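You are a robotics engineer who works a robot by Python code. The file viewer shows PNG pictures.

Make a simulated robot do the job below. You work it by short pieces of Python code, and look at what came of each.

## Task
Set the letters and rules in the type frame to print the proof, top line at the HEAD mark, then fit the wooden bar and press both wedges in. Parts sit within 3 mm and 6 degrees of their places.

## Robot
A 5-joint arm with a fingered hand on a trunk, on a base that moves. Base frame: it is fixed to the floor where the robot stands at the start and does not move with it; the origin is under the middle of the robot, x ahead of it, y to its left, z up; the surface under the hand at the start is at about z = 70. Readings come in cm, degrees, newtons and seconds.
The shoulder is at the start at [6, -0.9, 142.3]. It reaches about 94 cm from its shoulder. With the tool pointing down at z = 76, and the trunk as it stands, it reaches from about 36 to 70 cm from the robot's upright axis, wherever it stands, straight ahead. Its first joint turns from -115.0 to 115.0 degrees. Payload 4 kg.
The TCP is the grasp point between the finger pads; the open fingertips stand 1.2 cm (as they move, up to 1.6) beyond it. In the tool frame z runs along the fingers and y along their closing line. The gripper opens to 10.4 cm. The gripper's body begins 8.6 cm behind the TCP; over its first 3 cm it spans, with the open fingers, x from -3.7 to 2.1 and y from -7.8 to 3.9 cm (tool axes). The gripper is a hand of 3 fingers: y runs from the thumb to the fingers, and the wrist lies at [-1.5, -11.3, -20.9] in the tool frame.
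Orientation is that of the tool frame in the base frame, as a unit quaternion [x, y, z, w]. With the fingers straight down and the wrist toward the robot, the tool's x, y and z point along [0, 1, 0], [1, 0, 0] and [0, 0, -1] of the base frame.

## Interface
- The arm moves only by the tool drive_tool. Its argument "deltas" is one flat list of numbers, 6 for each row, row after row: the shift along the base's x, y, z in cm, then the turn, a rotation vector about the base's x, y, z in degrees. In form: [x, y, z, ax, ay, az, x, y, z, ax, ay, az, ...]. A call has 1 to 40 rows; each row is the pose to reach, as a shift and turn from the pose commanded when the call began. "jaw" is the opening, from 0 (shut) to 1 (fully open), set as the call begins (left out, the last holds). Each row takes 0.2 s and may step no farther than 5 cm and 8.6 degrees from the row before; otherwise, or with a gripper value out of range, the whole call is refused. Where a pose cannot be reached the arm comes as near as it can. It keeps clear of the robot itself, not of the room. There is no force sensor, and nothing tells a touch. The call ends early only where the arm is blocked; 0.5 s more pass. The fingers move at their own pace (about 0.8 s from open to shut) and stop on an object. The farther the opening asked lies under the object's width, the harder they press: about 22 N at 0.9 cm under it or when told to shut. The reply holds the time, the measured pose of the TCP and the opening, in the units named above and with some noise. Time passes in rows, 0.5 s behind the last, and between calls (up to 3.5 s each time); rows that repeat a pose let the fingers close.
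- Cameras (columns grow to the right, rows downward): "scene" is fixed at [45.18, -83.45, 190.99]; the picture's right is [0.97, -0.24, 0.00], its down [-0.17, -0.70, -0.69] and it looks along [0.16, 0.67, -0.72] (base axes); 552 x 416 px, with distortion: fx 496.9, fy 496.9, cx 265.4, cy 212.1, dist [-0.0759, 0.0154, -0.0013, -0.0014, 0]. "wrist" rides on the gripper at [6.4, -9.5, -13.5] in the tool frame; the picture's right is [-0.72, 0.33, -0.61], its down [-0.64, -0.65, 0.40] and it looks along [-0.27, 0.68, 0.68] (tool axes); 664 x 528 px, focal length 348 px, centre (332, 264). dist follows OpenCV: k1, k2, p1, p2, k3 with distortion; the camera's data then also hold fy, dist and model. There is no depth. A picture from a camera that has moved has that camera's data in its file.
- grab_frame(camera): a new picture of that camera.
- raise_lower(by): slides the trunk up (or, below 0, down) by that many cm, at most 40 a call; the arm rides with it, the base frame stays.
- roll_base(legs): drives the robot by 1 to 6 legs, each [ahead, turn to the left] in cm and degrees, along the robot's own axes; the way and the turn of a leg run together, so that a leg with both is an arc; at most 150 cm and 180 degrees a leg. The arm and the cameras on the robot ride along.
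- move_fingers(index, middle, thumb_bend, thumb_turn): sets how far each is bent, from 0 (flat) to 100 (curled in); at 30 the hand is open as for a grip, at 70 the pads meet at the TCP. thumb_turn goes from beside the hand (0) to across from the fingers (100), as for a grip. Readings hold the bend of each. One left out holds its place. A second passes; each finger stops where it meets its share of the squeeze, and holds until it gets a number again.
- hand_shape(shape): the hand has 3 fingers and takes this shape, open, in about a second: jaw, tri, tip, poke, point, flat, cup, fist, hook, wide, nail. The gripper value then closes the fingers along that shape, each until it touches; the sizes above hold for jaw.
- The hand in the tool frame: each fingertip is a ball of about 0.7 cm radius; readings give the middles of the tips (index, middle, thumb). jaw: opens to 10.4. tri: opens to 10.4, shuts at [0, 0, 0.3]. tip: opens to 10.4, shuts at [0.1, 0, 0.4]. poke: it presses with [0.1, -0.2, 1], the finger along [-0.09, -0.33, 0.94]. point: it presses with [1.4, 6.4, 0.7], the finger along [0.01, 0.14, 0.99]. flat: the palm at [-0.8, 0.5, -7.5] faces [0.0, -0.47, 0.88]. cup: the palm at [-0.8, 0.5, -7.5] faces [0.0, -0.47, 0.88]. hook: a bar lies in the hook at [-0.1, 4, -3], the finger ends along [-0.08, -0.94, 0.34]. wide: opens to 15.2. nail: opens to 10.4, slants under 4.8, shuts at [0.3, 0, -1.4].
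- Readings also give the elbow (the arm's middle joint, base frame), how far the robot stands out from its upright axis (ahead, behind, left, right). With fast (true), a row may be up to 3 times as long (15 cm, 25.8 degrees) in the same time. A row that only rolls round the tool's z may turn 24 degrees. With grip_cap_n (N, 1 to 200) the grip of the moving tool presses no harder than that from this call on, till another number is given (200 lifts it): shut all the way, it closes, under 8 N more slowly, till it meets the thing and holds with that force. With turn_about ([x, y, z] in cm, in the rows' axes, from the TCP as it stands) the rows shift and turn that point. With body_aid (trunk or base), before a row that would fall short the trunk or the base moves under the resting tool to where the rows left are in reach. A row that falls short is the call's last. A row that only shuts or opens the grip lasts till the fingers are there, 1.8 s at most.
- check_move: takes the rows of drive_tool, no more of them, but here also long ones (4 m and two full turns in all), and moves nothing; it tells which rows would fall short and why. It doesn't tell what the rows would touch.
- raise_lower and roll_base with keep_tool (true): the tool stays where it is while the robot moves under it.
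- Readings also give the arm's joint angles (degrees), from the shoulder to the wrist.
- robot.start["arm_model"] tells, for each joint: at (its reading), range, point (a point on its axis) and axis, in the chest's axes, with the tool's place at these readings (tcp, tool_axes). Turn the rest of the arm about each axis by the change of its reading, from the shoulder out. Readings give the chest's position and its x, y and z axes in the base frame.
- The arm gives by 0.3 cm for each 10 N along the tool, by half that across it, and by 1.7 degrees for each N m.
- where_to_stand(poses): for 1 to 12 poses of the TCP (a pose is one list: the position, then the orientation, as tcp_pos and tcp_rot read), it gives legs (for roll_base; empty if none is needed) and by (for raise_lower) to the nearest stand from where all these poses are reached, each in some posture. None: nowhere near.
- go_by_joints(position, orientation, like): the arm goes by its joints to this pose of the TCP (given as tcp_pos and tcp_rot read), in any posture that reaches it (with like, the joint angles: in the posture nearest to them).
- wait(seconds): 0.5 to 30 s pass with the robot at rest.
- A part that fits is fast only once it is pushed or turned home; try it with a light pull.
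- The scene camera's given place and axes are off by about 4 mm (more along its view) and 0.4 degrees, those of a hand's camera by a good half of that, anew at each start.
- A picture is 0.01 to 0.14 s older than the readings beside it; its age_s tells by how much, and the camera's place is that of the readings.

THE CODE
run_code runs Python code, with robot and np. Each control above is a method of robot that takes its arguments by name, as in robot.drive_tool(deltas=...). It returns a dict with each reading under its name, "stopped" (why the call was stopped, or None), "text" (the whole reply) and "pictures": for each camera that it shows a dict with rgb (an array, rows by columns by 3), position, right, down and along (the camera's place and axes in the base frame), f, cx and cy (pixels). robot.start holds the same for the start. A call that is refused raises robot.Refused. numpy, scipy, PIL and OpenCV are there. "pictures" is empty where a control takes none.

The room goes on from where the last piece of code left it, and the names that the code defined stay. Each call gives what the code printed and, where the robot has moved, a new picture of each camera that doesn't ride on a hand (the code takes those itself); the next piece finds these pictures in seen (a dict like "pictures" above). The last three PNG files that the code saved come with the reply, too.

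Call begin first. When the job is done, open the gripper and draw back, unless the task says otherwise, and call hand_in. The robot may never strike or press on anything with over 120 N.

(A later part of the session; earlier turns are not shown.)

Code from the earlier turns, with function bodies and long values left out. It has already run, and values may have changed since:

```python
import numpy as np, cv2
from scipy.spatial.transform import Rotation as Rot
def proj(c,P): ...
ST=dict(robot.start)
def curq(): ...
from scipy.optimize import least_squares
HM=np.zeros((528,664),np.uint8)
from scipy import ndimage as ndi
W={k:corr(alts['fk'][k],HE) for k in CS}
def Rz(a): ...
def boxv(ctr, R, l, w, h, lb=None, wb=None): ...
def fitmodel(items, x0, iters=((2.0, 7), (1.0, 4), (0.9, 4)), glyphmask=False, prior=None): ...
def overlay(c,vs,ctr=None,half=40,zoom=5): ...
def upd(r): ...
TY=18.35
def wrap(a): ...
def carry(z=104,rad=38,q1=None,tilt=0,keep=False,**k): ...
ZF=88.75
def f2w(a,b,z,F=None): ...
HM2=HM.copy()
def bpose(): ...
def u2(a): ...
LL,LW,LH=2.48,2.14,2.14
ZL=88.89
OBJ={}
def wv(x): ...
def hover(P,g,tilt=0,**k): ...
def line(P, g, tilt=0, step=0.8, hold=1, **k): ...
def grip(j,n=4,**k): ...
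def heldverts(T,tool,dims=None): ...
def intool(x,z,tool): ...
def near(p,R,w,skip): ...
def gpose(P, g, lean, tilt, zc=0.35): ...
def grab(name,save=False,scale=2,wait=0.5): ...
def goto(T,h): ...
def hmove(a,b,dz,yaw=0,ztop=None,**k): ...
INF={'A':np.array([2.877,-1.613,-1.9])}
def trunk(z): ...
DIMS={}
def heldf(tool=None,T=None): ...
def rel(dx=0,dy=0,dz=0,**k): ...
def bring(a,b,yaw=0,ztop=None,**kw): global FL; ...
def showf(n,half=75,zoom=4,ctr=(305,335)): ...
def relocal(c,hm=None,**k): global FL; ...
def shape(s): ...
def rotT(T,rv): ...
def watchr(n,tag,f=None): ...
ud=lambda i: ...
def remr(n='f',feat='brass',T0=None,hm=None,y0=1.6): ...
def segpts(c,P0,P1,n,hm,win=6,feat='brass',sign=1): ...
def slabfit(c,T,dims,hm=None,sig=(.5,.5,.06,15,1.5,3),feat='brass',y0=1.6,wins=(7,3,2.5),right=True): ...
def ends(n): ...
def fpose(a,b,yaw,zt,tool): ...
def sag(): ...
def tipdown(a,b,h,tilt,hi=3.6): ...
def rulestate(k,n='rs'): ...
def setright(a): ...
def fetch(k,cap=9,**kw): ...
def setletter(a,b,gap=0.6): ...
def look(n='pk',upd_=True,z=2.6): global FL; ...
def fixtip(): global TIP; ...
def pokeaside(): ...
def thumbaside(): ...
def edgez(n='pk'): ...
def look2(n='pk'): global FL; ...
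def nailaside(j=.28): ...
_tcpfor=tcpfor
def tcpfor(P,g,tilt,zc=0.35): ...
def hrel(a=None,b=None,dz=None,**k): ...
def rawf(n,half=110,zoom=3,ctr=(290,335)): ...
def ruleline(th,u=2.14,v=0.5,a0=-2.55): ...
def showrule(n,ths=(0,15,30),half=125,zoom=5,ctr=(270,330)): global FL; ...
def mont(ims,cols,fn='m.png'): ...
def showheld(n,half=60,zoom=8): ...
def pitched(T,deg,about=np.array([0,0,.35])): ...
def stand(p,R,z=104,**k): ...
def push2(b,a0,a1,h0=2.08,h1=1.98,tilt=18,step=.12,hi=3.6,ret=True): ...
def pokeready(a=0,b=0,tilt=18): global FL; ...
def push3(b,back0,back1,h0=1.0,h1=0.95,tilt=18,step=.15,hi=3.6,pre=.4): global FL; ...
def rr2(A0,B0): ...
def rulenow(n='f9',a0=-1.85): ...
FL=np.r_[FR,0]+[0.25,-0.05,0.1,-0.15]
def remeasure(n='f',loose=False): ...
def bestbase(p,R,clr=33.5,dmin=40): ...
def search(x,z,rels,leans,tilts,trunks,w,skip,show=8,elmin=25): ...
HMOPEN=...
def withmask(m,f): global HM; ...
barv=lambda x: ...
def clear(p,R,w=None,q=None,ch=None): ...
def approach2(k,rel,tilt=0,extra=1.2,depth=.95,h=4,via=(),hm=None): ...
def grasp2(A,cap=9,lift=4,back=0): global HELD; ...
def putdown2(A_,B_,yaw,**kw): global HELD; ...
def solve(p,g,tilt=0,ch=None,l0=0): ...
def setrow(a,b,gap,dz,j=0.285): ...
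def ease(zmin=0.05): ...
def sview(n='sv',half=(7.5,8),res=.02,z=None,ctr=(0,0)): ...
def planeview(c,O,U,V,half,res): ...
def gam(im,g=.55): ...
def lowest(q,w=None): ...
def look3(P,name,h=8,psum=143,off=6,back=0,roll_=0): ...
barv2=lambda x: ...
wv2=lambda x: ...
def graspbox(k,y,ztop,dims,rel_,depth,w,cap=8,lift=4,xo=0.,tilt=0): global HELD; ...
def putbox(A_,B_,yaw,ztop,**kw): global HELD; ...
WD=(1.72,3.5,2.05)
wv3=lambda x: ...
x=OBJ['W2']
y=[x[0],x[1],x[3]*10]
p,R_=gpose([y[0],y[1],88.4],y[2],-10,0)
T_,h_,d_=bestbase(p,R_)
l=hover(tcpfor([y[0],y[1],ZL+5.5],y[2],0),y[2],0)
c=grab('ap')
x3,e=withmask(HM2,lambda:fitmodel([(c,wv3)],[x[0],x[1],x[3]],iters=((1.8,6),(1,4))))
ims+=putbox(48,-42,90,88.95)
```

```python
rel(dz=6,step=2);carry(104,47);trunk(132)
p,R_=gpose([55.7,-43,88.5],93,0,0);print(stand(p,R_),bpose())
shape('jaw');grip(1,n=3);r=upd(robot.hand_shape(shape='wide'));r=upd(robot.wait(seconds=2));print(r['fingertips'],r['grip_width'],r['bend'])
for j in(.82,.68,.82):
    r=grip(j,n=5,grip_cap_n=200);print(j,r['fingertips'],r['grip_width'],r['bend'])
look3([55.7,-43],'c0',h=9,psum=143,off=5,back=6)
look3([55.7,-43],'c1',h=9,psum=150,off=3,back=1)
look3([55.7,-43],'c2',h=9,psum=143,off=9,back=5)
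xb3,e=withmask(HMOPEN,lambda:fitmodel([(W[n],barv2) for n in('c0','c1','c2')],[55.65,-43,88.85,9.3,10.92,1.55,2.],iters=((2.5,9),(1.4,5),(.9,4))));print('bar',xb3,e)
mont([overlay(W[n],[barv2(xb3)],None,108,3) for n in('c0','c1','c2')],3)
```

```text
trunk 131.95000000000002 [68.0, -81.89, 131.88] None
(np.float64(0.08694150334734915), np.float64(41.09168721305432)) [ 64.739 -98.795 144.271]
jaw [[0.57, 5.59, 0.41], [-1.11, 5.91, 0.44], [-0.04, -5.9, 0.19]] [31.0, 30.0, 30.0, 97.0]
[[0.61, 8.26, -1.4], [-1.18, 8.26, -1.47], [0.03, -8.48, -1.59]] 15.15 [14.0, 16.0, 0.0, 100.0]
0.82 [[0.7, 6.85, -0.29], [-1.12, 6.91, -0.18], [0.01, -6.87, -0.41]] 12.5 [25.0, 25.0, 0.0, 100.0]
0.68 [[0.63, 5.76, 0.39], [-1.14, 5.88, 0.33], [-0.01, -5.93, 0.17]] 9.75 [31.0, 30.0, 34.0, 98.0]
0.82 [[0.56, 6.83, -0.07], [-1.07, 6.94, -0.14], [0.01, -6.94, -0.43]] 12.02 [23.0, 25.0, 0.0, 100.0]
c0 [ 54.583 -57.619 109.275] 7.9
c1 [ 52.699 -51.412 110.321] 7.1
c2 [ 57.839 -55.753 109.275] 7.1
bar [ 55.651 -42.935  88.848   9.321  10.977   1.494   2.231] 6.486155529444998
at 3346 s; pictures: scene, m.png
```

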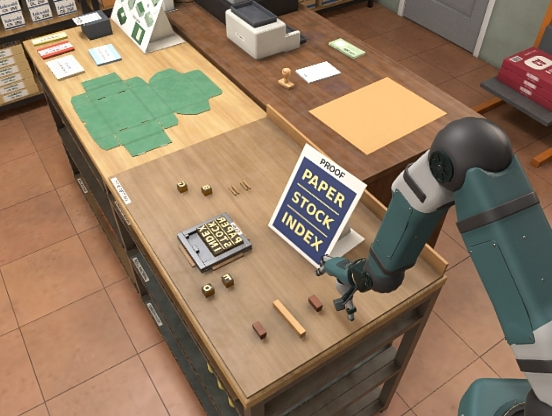

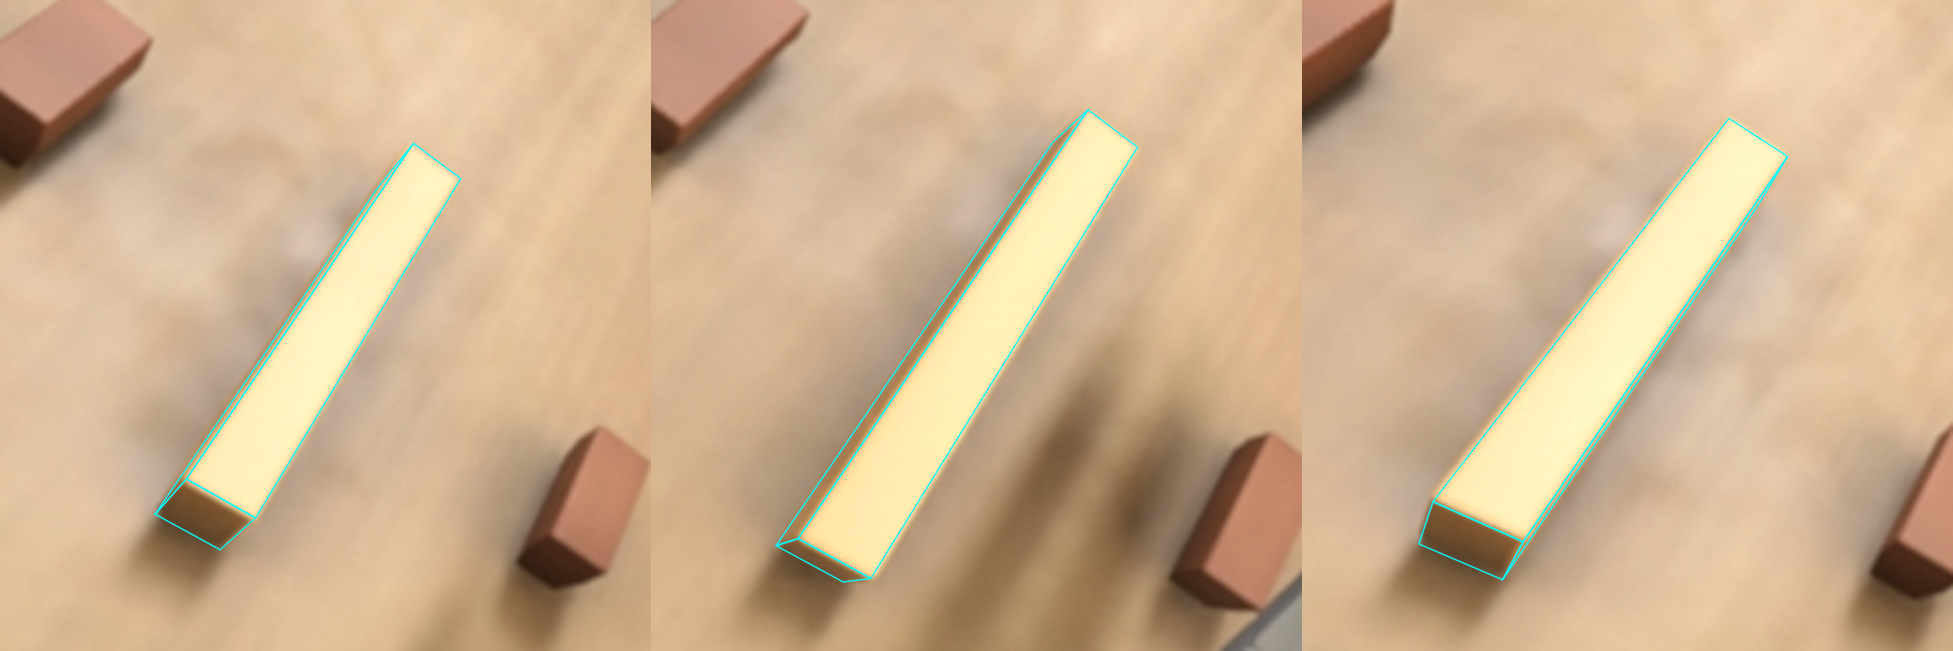

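```python
BD=(10.98,1.5,2.1);gb=xb3[3]*10
Pb=np.r_[xb3[:2]+0.25*u2(gb+90),88.85-.52];Pb=_tcpfor(Pb,gb,0,0.1);up=np.array([0,0,1.])
hover(Pb+up*9,gb,0,jaw=.84);l=hover(Pb+up*4,gb,0);c=grab('ap');print(l,ST['fingertips'])
y,e=withmask(HMOPEN,lambda:fitmodel([(c,lambda x:barv2([x[0],x[1],88.85,x[2],10.98,1.5,2.1]))],[xb3[0],xb3[1],xb3[3]],iters=((1.6,6),(1,4))));print(y,e)
ims=[overlay(c,[barv2([y[0],y[1],88.85,y[2],10.98,1.5,2.1])],(300,345),155,3)]
gb=y[2]*10;Pb=_tcpfor(np.r_[y[:2]+0.25*u2(gb+90),88.85-.52],gb,0,0.1)
line(Pb+up*1.2,gb,0,step=.5);l=line(Pb,gb,0,step=.25);c=grab('g0');print(l,sag(),ST['fingertips'])
Tb=intool([y[0],y[1],gb],88.85,c['tool']);print(Tb[0]);ims.append(overlay(c,[heldverts(Tb,c['tool'],BD)],(300,345),155,3));mont(ims,2)
```

```text
0.1875787503834419 [[0.6, 7.02, -0.35], [-1.09, 7.14, -0.34], [-0.01, -7.1, -0.52]]
[ 55.746 -42.915   9.304] 10.57992020541242
0.26407773796442635 [-0.051  0.077  0.044] [[0.6, 7.02, -0.35], [-1.09, 7.14, -0.34], [-0.01, -7.1, -0.52]]
[-0.248  0.    -0.421]
at 3352 s; pictures: scene, m.png
```

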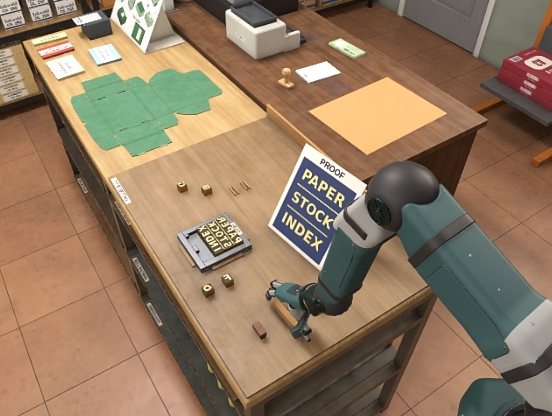

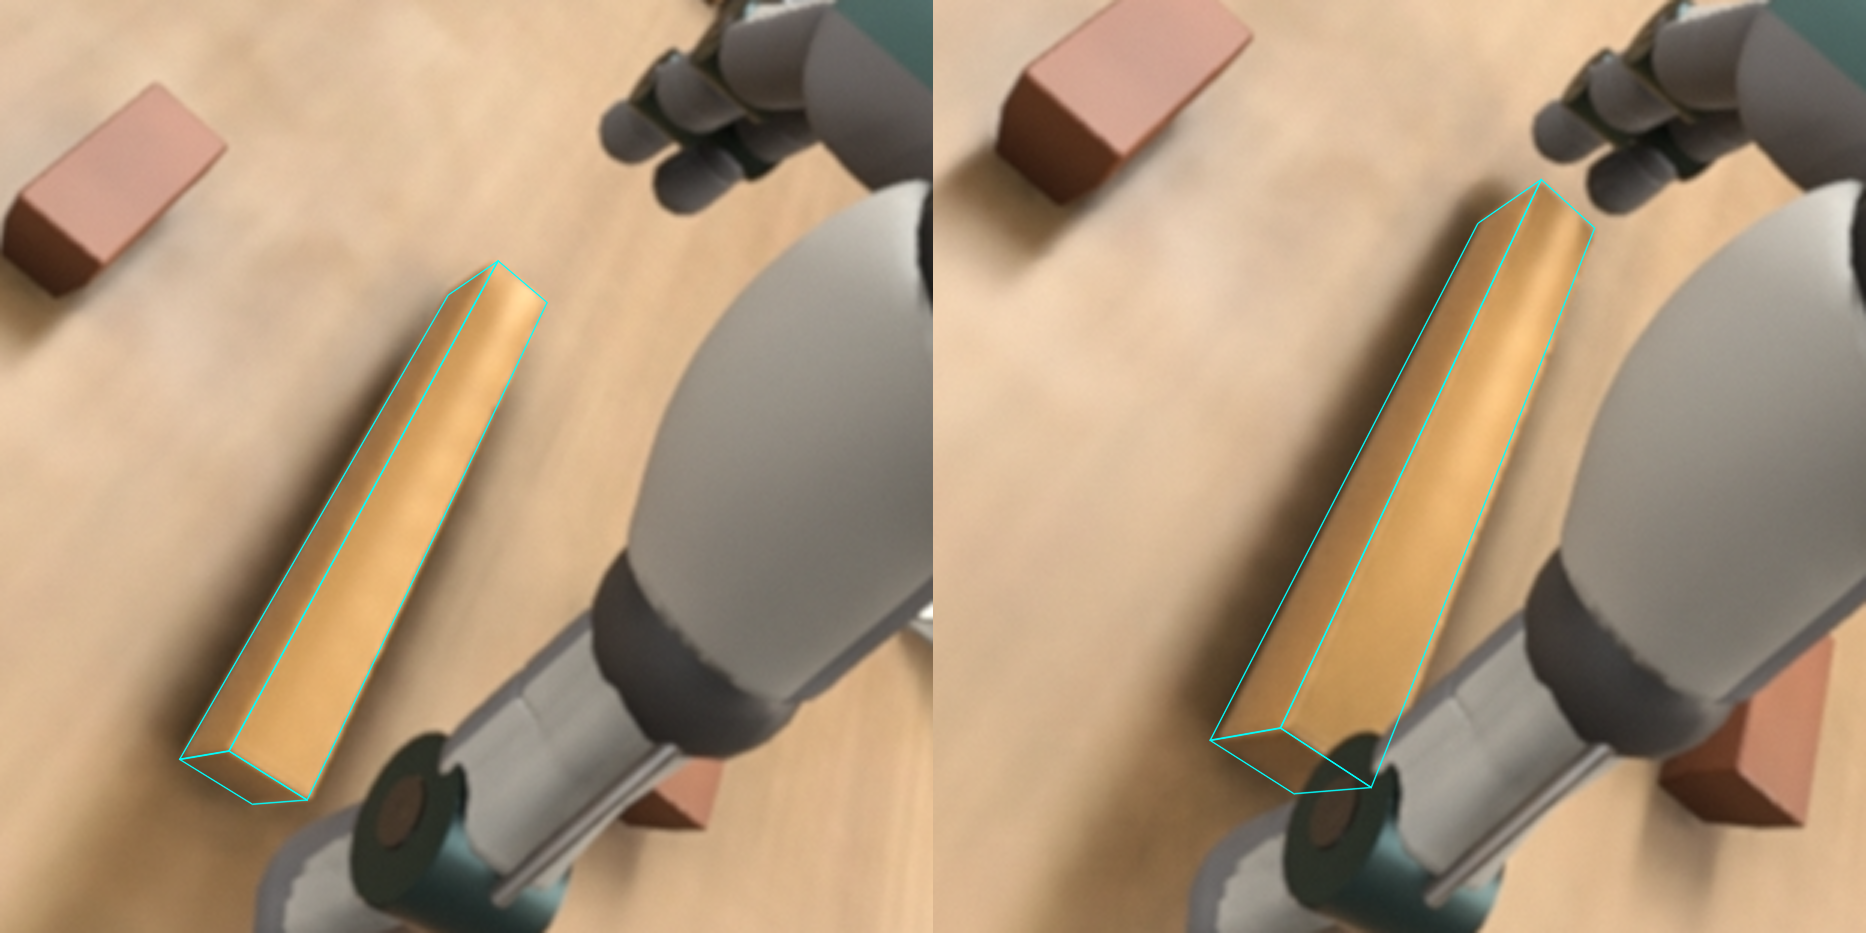

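```python
r=grip(.68,n=7,grip_cap_n=8);print(r['fingertips'],r['grip_width'],r['bend'])
c=grab('g1');ims=[overlay(c,[heldverts(Tb,c['tool'],BD)],(300,345),155,3)]
print(ST['fingertips'],ST['grip_width'])
line(Pb+up*1.0,gb,0,step=.2);c=grab('g2');ims.append(overlay(c,[heldverts(Tb,c['tool'],BD)],(300,345),155,3));print(ST['fingertips'],ST['grip_width'],sag())
mont(ims,2)
```

```text
[[0.57, 5.61, 0.43], [-1.08, 6.32, 0.28], [-0.01, -6.06, 0.09]] 10.29 [32.0, 28.0, 27.0, 97.0]
[[0.57, 5.61, 0.43], [-1.08, 6.32, 0.28], [-0.01, -6.06, 0.09]] 10.29
[[0.57, 5.61, 0.43], [-1.08, 6.32, 0.28], [-0.02, -5.96, 0.07]] 10.3 [0.042 0.156 0.047]
at 3357 s; pictures: scene, m.png
```

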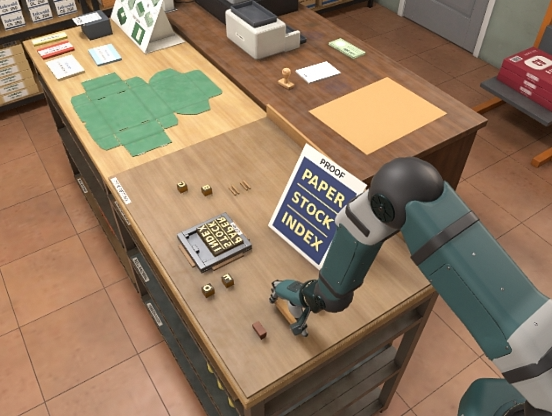

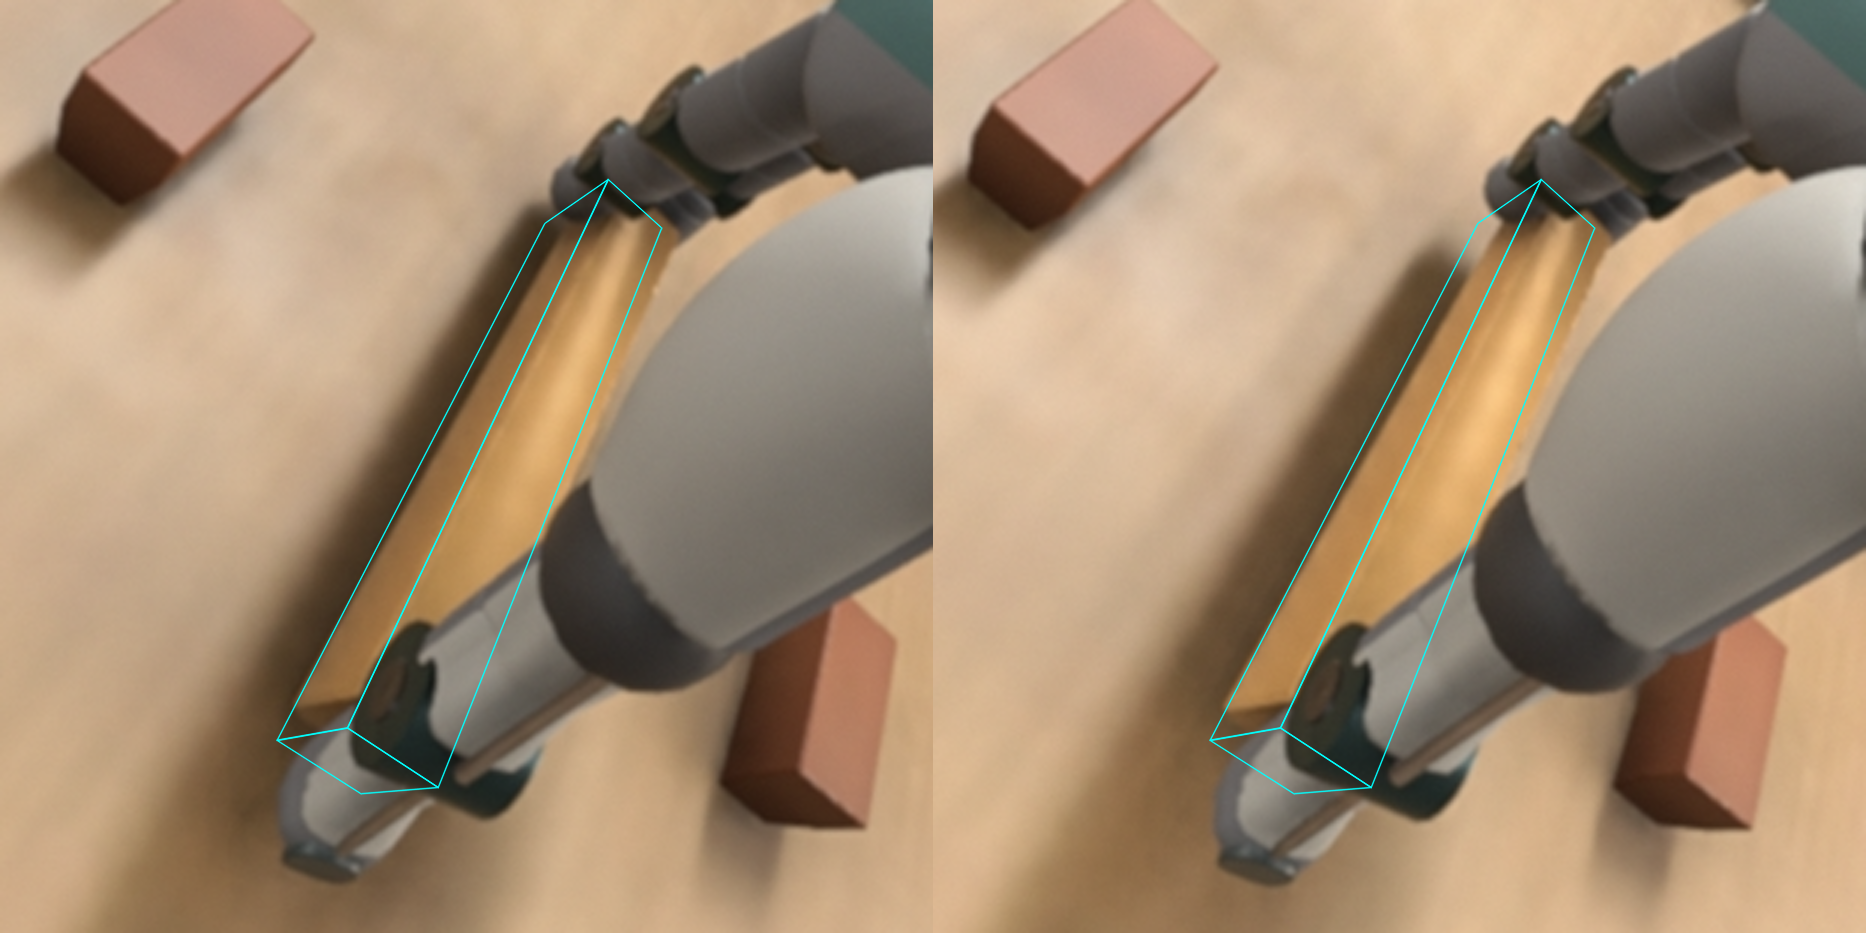

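```python
line(Pb+up*3.0,gb,0,step=.4);c=grab('g3');print(ST['fingertips'],ST['grip_width'],sag())
HELD=dict(k='BAR',rel=0,tilt=0,lean=0.26,T=Tb,w=12.7,dims=BD)
def Tx(x,T0=Tb):
    # x: shift (tool axes) and small turn (tool axes, tens of degrees)
    return (T0[0]+x[:3],Rot.from_rotvec(np.radians(np.array(x[3:6])*10)).as_matrix()@T0[1])
ims=[rawf('g3',155,3,(300,345)),overlay(c,[heldverts(Tb,c['tool'],BD)],(300,345),155,3)]
mont(ims,2)
print(Tb)
```

```text
[[0.57, 5.61, 0.43], [-1.08, 6.32, 0.28], [-0.02, -5.96, 0.07]] 10.3 [ 0.05   0.033 -0.035]
(array([-0.248,  0.   , -0.421]), array([[ 0.   ,  1.   ,  0.005],
       [ 1.   ,  0.   ,  0.   ],
       [-0.   ,  0.005, -1.   ]]))
at 3359 s; pictures: scene, m.png
```

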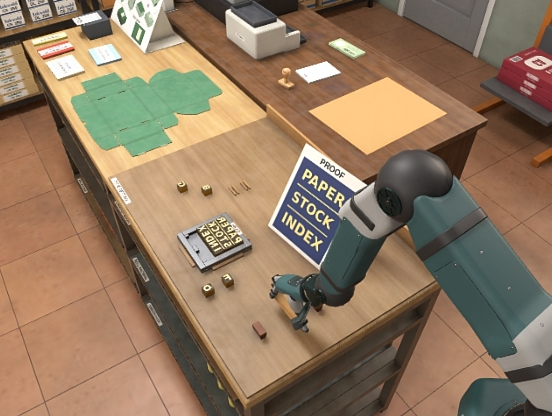

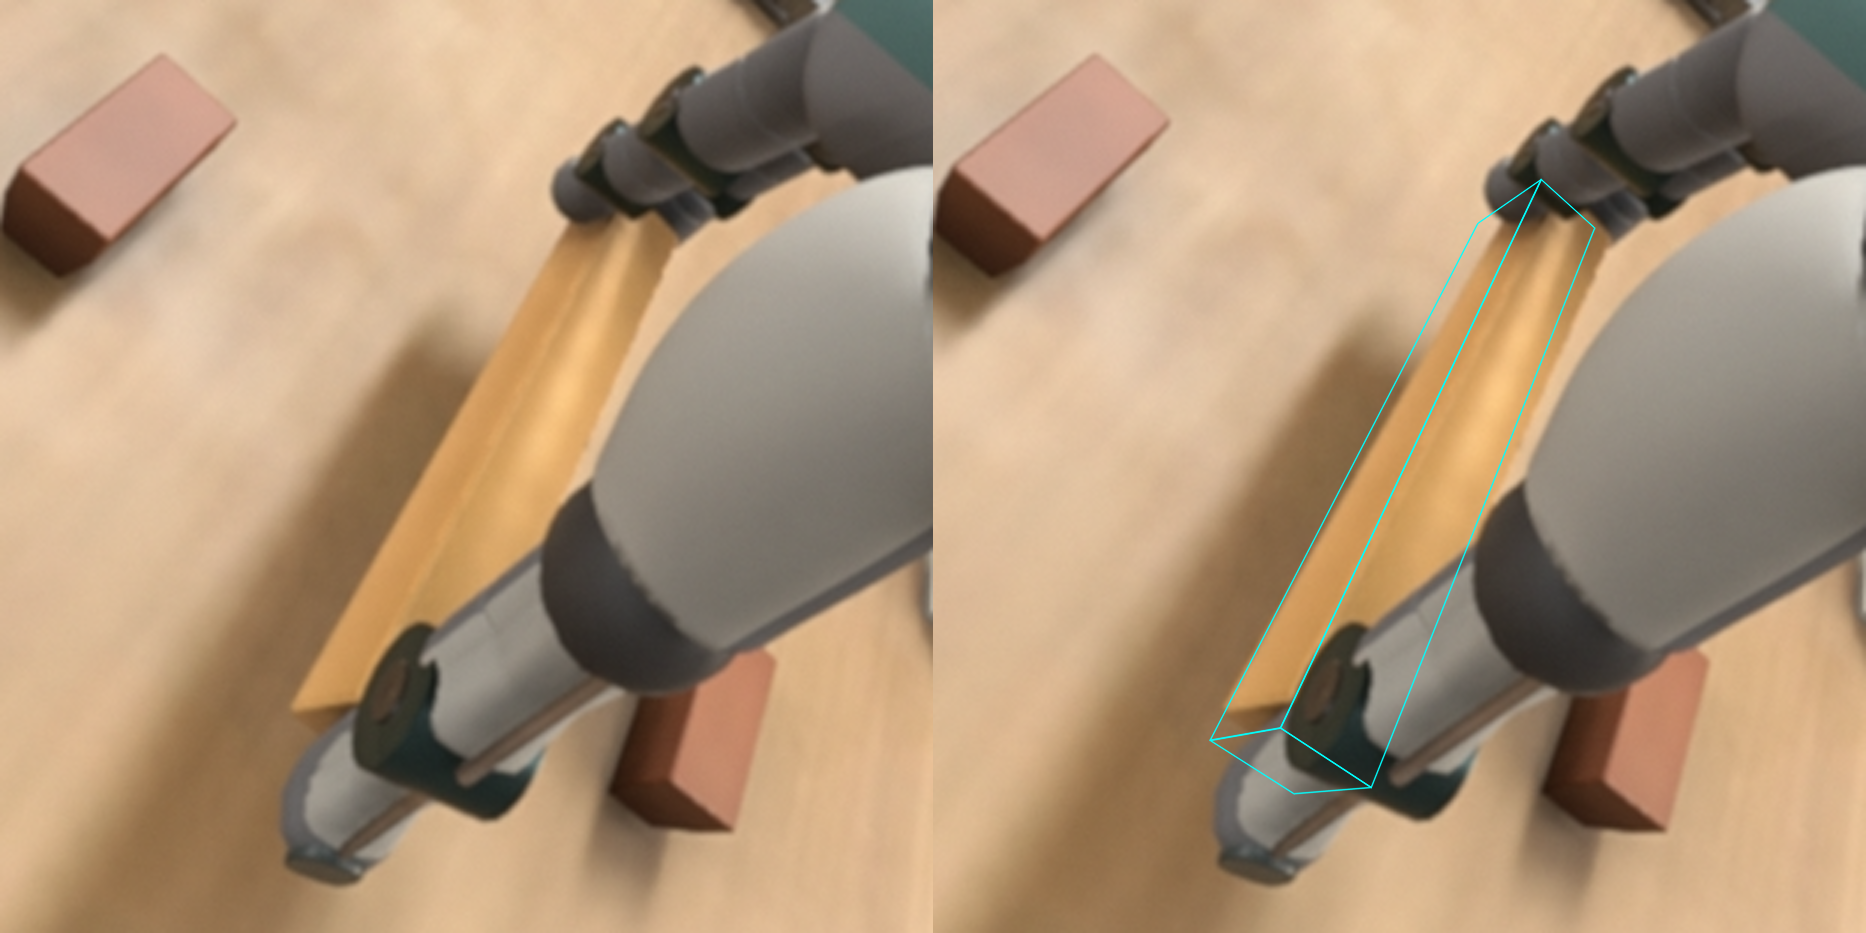

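```python
print(HM.shape,HM.dtype,HMOPEN.dtype,HMOPEN.mean())
def z2p(pts,ctr=(300,345),half=155,zoom=3):return (np.array(pts,float)+.5)/zoom-.5+np.array(ctr)-half
HMB=np.zeros(HM.shape,np.uint8)
for poly in ([(548,190),(556,160),(580,150),(600,120),(640,110),(670,70),(710,62),(820,10),(900,-60),(2200,-1100),(2200,500),(933,540),(730,660),(680,698),(620,698),(550,750),(510,822),(470,826),(400,830),(365,888),(320,892),(280,868),(274,800),(290,758),(345,712),(370,650),(410,618),(440,622),(535,548),(550,510),(588,472),(610,400),(660,305),(740,225),(720,228),(680,246),(650,218),(632,224),(612,220),(580,230),(556,218)],):
    cv2.fillPoly(HMB,[np.round(z2p(poly)).astype(np.int32)],1)
HMB=HMB.astype(HM.dtype)*(HM.max())
c=W['g3']
def fb(x):return heldverts(Tx(x),c['tool'],BD)
pr=lambda x:np.array([x[2]/0.1,x[3]/0.1,(x[1]-.18)/0.05,x[4]/.4])*30
xh,e=withmask(HMB,lambda:fitmodel([(c,fb)],[-.3,.18,0,0,0,.3],iters=((2.5,9),(1.4,5),(.9,4)),prior=pr));print(xh,e)
v=fb(xh);print(np.round((v-c['tool'][0])@c['tool'][1],2))
im=c['rgb'].copy();im[HMB>0]//=2
mont([overlay(dict(c,rgb=im),[v],(300,345),155,3),overlay(c,[v],(300,345),155,3)],2)
```

```text
(528, 664) uint8 uint8 67.43325575027382
[-1.77   0.142  2.883  2.329  2.211  1.618] 10.624863080186817
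[[-0.79 -5.64  2.1 ]
 [-2.85  4.04  6.85]
 [ 0.55 -5.13  1.64]
 [-1.52  4.54  6.4 ]
 [-1.65 -4.95  0.31]
 [-3.72  4.73  5.07]
 [-0.32 -4.44 -0.14]
 [-2.38  5.24  4.61]]
at 3359 s; pictures: m.png
```

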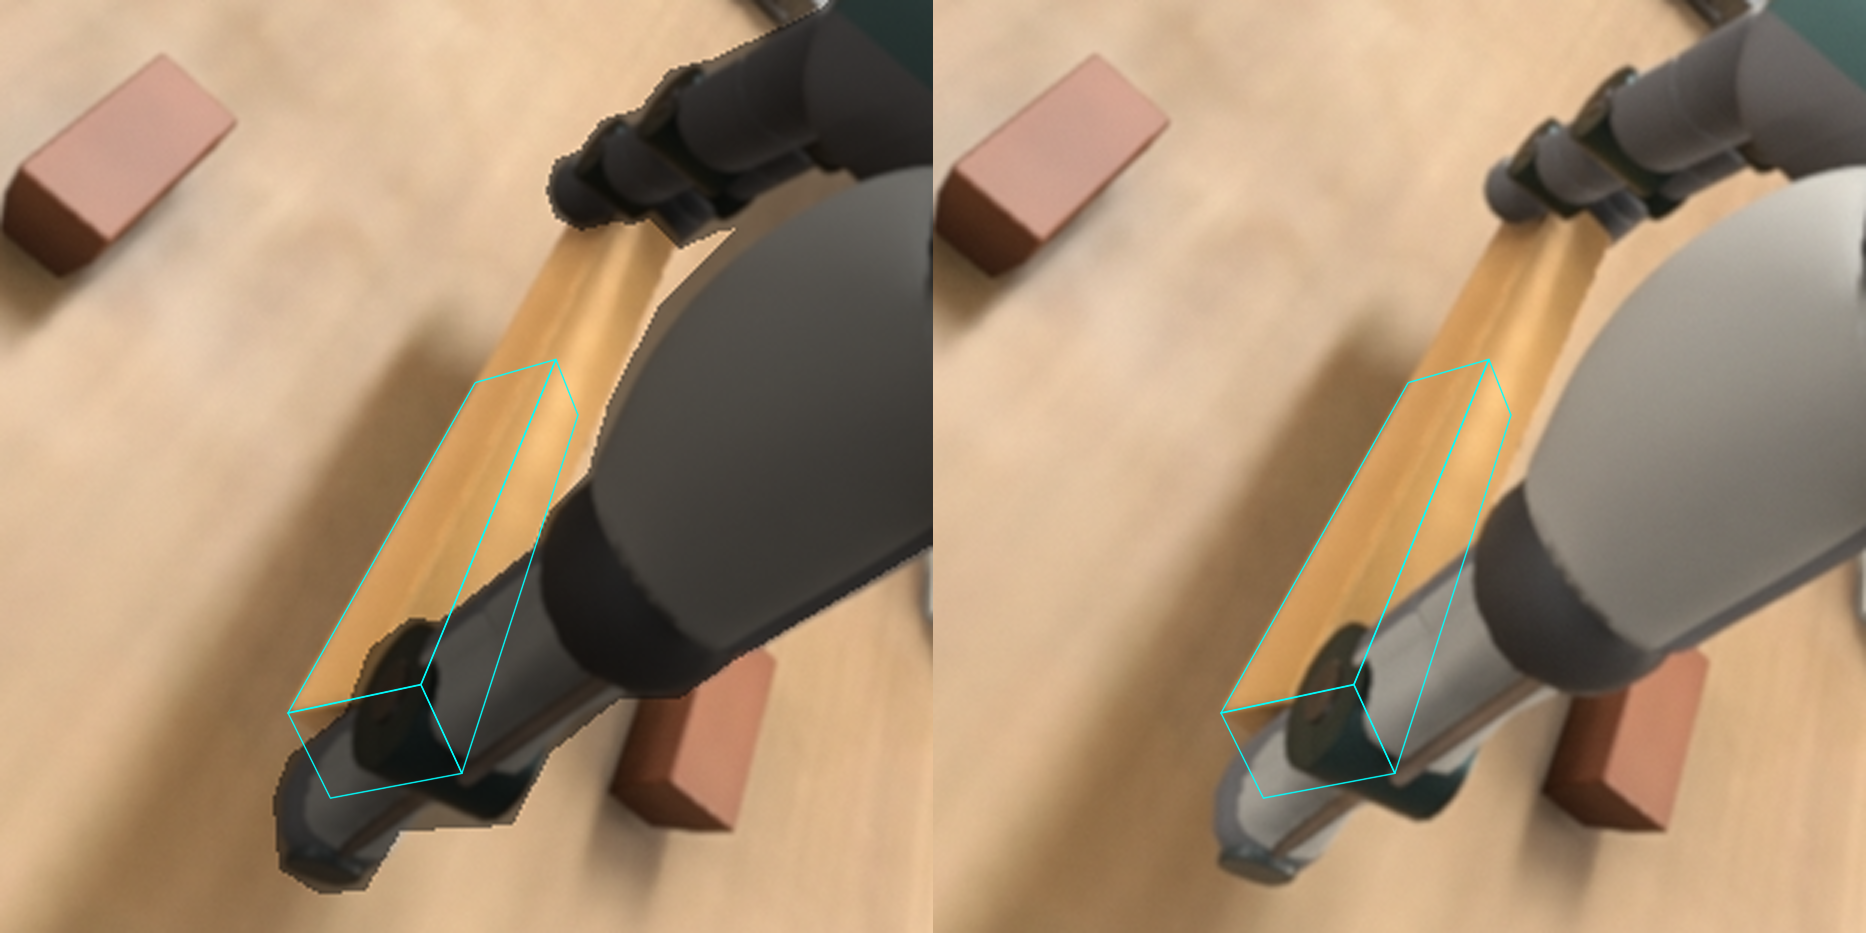

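```python
c=W['g3']
def edgept(c,v,i,j,p):
    a_,b_=proj(c,v[[i,j]]);d=(b_-a_)/np.linalg.norm(b_-a_);return (p-a_)@np.array([-d[1],d[0]])
print(np.round((heldverts(Tb,c['tool'],BD)-c['tool'][0])@c['tool'][1],2))
obs=[((2,3),[(293,710),(567,226),(430,467)]),((2,6),[(293,710),(355,702)]),((6,7),[(400,610),(612,225)]),((4,5),[(677,238),(600,440)])]
def rs(x):
    v=heldverts(Tx(x),c['tool'],BD);o=[edgept(c,v,i,j,p) for (i,j),ps in obs for p in z2p(ps)]
    return np.r_[o,x[2]/0.05,x[3]/0.05,(x[1]-.18)/0.1,x[4]/.2]
s=least_squares(rs,np.zeros(6));xh=s.x;print(xh,np.round(s.fun,1))
v=heldverts(Tx(xh),c['tool'],BD);print(np.round((v-c['tool'][0])@c['tool'][1],2))
mont([overlay(c,[v],(300,345),155,5)],1)
```

```text
[[-1.01 -5.49  1.68]
 [-1.01  5.49  1.68]
 [ 0.49 -5.49  1.68]
 [ 0.49  5.49  1.68]
 [-1.   -5.49 -0.42]
 [-1.    5.49 -0.42]
 [ 0.5  -5.49 -0.42]
 [ 0.5   5.49 -0.42]]
[-0.24   0.294 -0.017 -0.006 -0.007  0.288] [ 0.8 -0.6 -0.  -1.1  0.5 -1.6  0.4 -1.4  2.8 -0.3 -0.1  1.1 -0. ]
[[-0.97 -5.23  1.66]
 [-1.52  5.74  1.65]
 [ 0.53 -5.15  1.67]
 [-0.03  5.82  1.66]
 [-0.96 -5.23 -0.44]
 [-1.51  5.74 -0.45]
 [ 0.54 -5.15 -0.43]
 [-0.01  5.81 -0.44]]
at 3359 s; pictures: m.png
```

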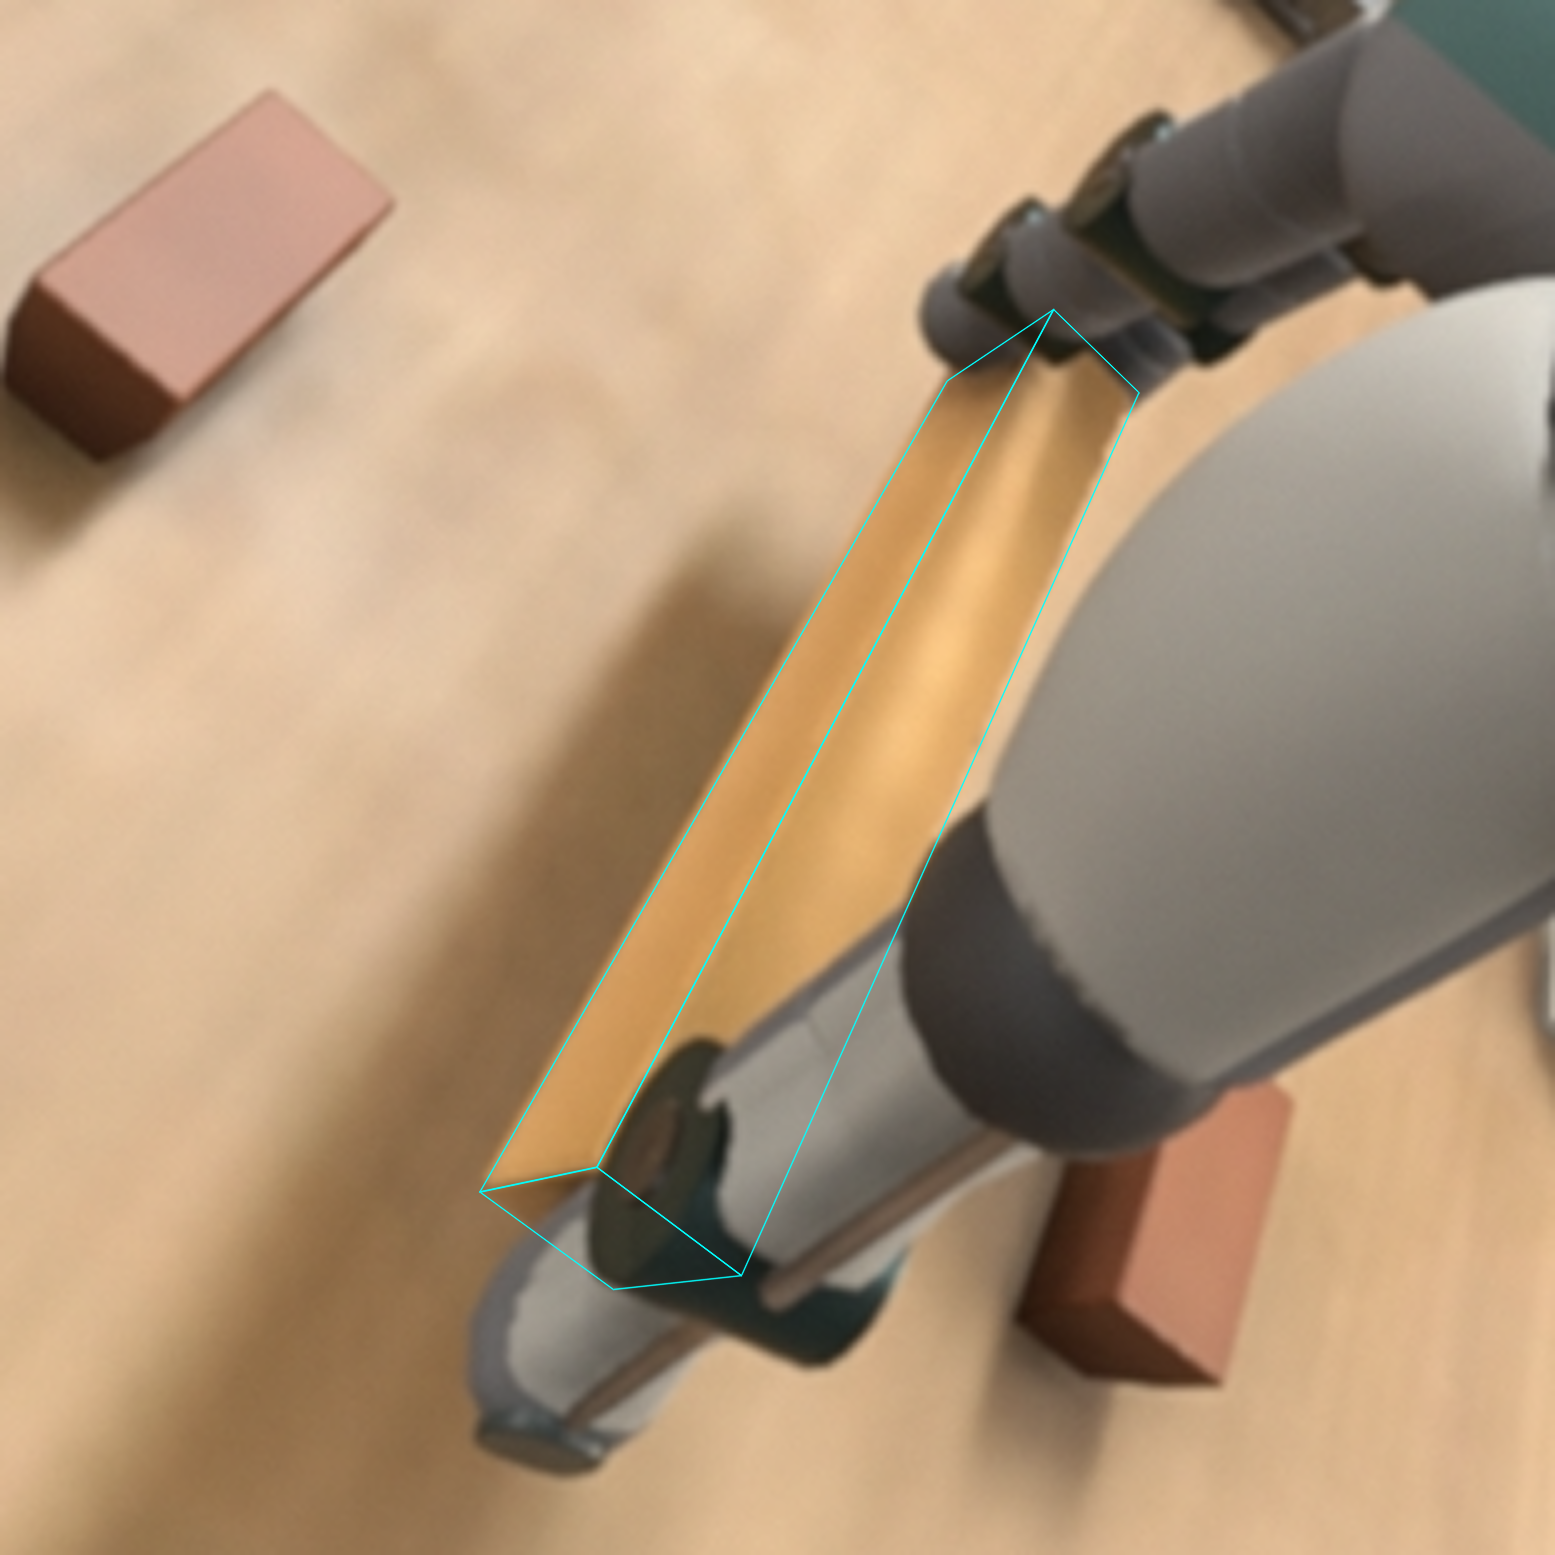

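```python
xh[1]=0.26;xh[2]=0;xh[3]=0;xh[4]=0
HELD['T']=Tx(xh)
print(LL,LW,LH,DIMS,{k:np.round(v,2) for k,v in INF.items()})
```

```text
2.48 2.14 2.14 {'R1': (0.5, 11, 2.14, 89.62), 'R2': (0.5, 11.0, 2.14, 89.62)} {'A': array([ 4.85, -2.28,  0.  ]), 'P2': array([ 4.85, -4.47,  0.  ]), 'P1': array([ 4.85, -0.1 ,  0.  ]), 'E2': array([4.85, 2.07, 0.  ]), 'R': array([4.85, 4.27, 0.  ]), 'R1': array([3.35, 0.  , 0.  ]), 'S': array([ 1.85, -4.5 ,  0.  ]), 'T': array([ 1.85, -2.3 ,  0.  ]), 'O': array([ 1.85, -0.1 ,  0.  ]), 'C': array([1.85, 2.1 , 0.  ]), 'K': array([1.85, 4.3 , 0.  ]), 'R2': array([0.32, 0.  , 0.  ]), 'D': array([-1.18, -0.1 ,  0.  ]), 'I': array([-1.18, -4.5 ,  0.  ]), 'N': array([-1.18, -2.3 ,  0.  ]), 'E1': array([-1.18,  2.12,  0.  ]), 'X': array([-1.18,  4.33,  0.  ])}
at 3359 s; pictures: none, as the robot has not moved
```

```python
rel(dz=6,step=1.0)
bring(-4.0,0,yaw=90,dmax=63);print(bpose(),curq(),ST['fingertips'])
c=grab('b0');print(relocal(c,hm=HMB),heldf(),sag())
mont([rawf('b0',155,3,(300,345)),showf('b0',155,3,(300,345))],2)
```

```text
stand [ 0.23 61.24]
lean 0.2 picked with 0.3
[ 57.038 -89.199 129.99 ] [36.9 75.1 60.9  6.8  0.3] [[0.57, 5.61, 0.43], [-1.08, 6.32, 0.28], [-0.02, -5.96, 0.07]]
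(array([ 0.063, -0.019,  0.405, -0.065]), (26, 12, 0.007)) [-4.063  0.047 93.685 89.625  0.079] [-0.022 -0.016  0.062]
at 3371 s; pictures: scene, m.png
```

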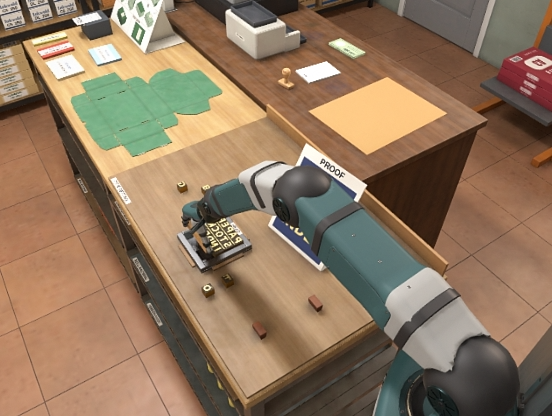

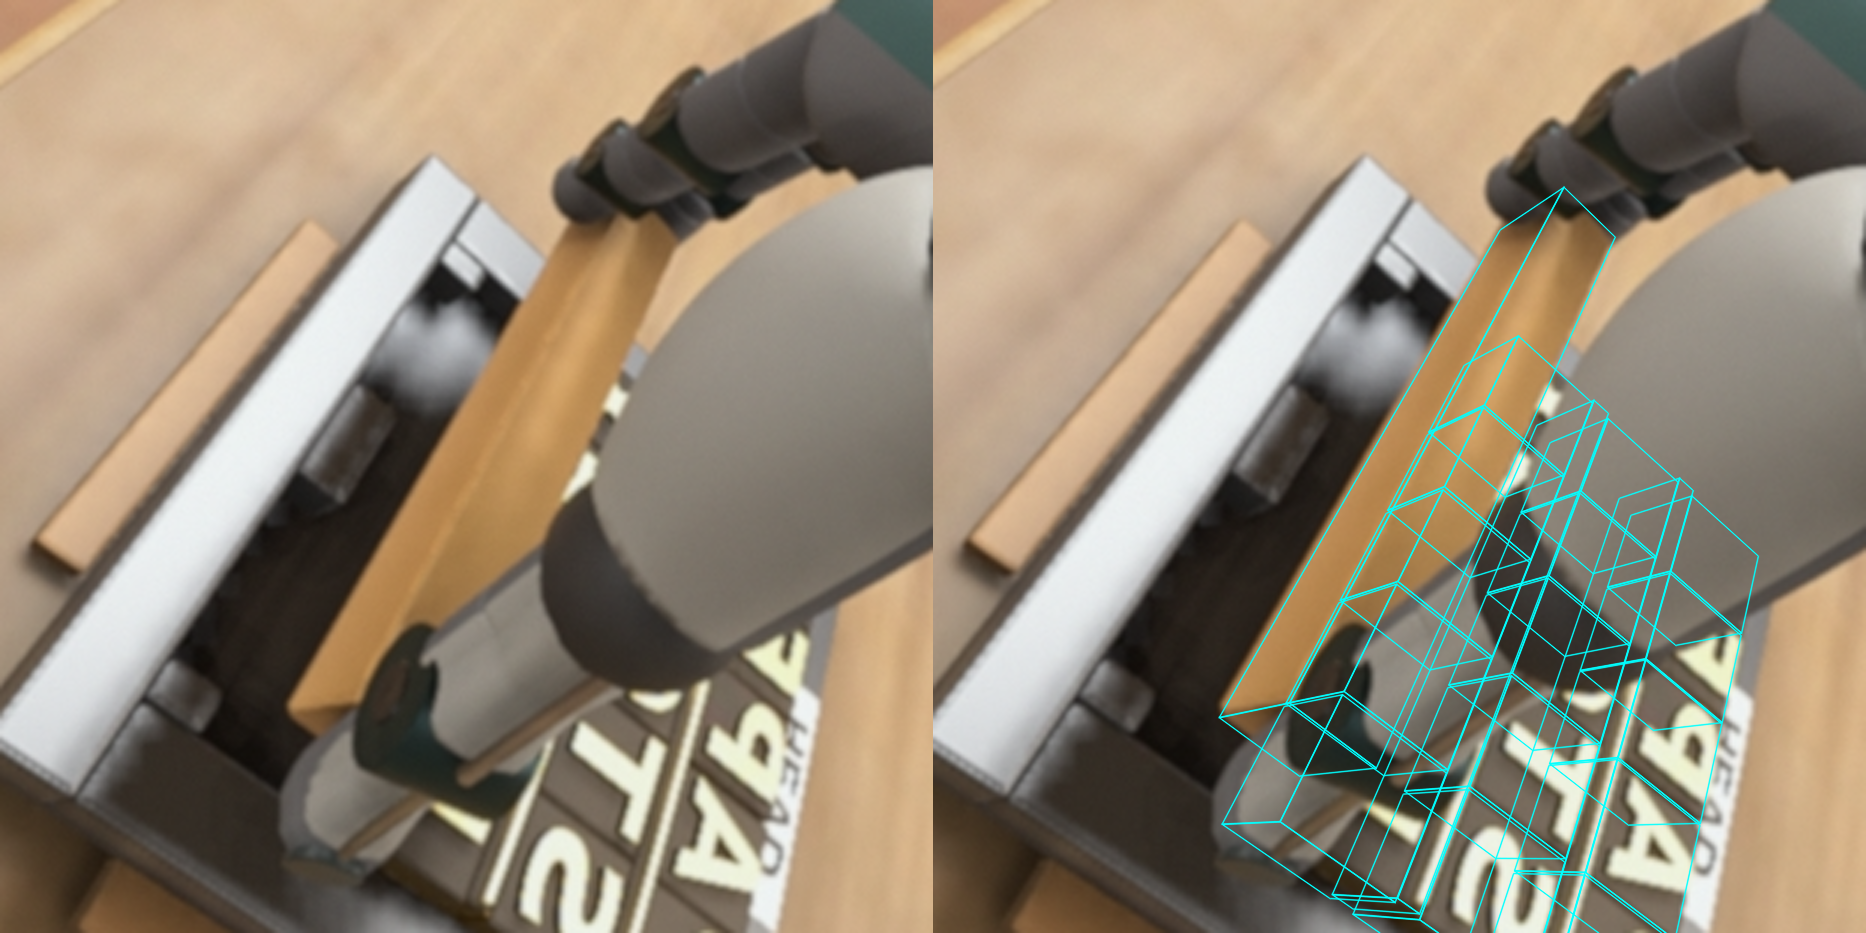

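```python
hmove(-3.95,0,1.75,yaw=90,step=.4);c=grab('b1');print(relocal(c,hm=HMB),heldf(),sag())
def baredges(c,T,spec,win=4):
    v=heldverts(T,c['tool'],BD);img=c['rgb'].astype(np.float32);out=[]
    for (i,j),ts in spec:
        a_,b_=proj(c,v[[i,j]]);d=(b_-a_)/np.linalg.norm(b_-a_);n=np.array([-d[1],d[0]])
        for t in ts:
            p=proj(c,(v[i]+(v[j]-v[i])*t)[None])[0];s=np.arange(-win,win+.01,.25)
            P=p+s[None,:,None]*n+np.arange(-2,2.1,1)[:,None,None]*d
            pr=cv2.remap(img,P[...,0].astype(np.float32),P[...,1].astype(np.float32),cv2.INTER_CUBIC).mean(0)
            g=np.linalg.norm(ndi.gaussian_filter1d(pr,1.5,axis=0,order=1),axis=1);k=np.argmax(g[2:-2])+2;w_=np.clip(g-.6*g[k],0,None)*(np.abs(np.arange(len(g))-k)<7)
            out.append(((i,j),p+n*(s*w_).sum()/w_.sum(),g[k]))
    return out
SP=[((2,3),[.04,.1,.2,.3,.4,.5,.6,.7]),((2,6),[.25,.5]),((2,0),[.15])]
def refit(names,x0):
    ob=[(W[n],o) for n in names for o in baredges(W[n],Tx(x0),SP)]
    def rs(x):return np.r_[[edgept(c,heldverts(Tx(x),c['tool'],BD),*o[0],o[1]) for c,o in ob],x[2]/0.05,x[3]/0.03,(x[1]-.2)/0.15,x[4]/.1]
    s=least_squares(rs,x0,loss='soft_l1');print(s.x,np.round(s.fun,1));return s.x
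xh2=refit(['b0','b1'],xh);HELD['T']=Tx(xh2);print(heldf())
def rimv(F=None):
    F=FL if F is None else F;return boxv(f2w(-.025,0,ZF+F[3],F),Rz(F[2]+TY),12.25,11.24,.001)
v=heldverts(HELD['T'],c['tool'],BD)
mont([overlay(c,[v,rimv()],(300,345),155,3),overlay(c,[v,rimv()],(250,430),51,9)],2)
```

```text
(array([ 0.173, -0.119,  0.127,  0.102]), (26, 8, 0.008)) [-4.06   0.082 91.202 90.278  0.395] [-0.104  0.06   0.009]
[-0.165  0.284 -0.002 -0.004  0.031  0.279] [-0.2 -0.1 -0.1 -0.  -0.1 -0.   0.5  0.1 -0.   0.6 -0.4 -0.2 -0.2 -0.1 -0.1 -0.1 -0.  -0.1 -0.  -0.   0.6 -0.5 -0.  -0.1  0.6  0.3]
[-4.136  0.101 91.205 90.371  0.095]
at 3373 s; pictures: scene, m.png
```

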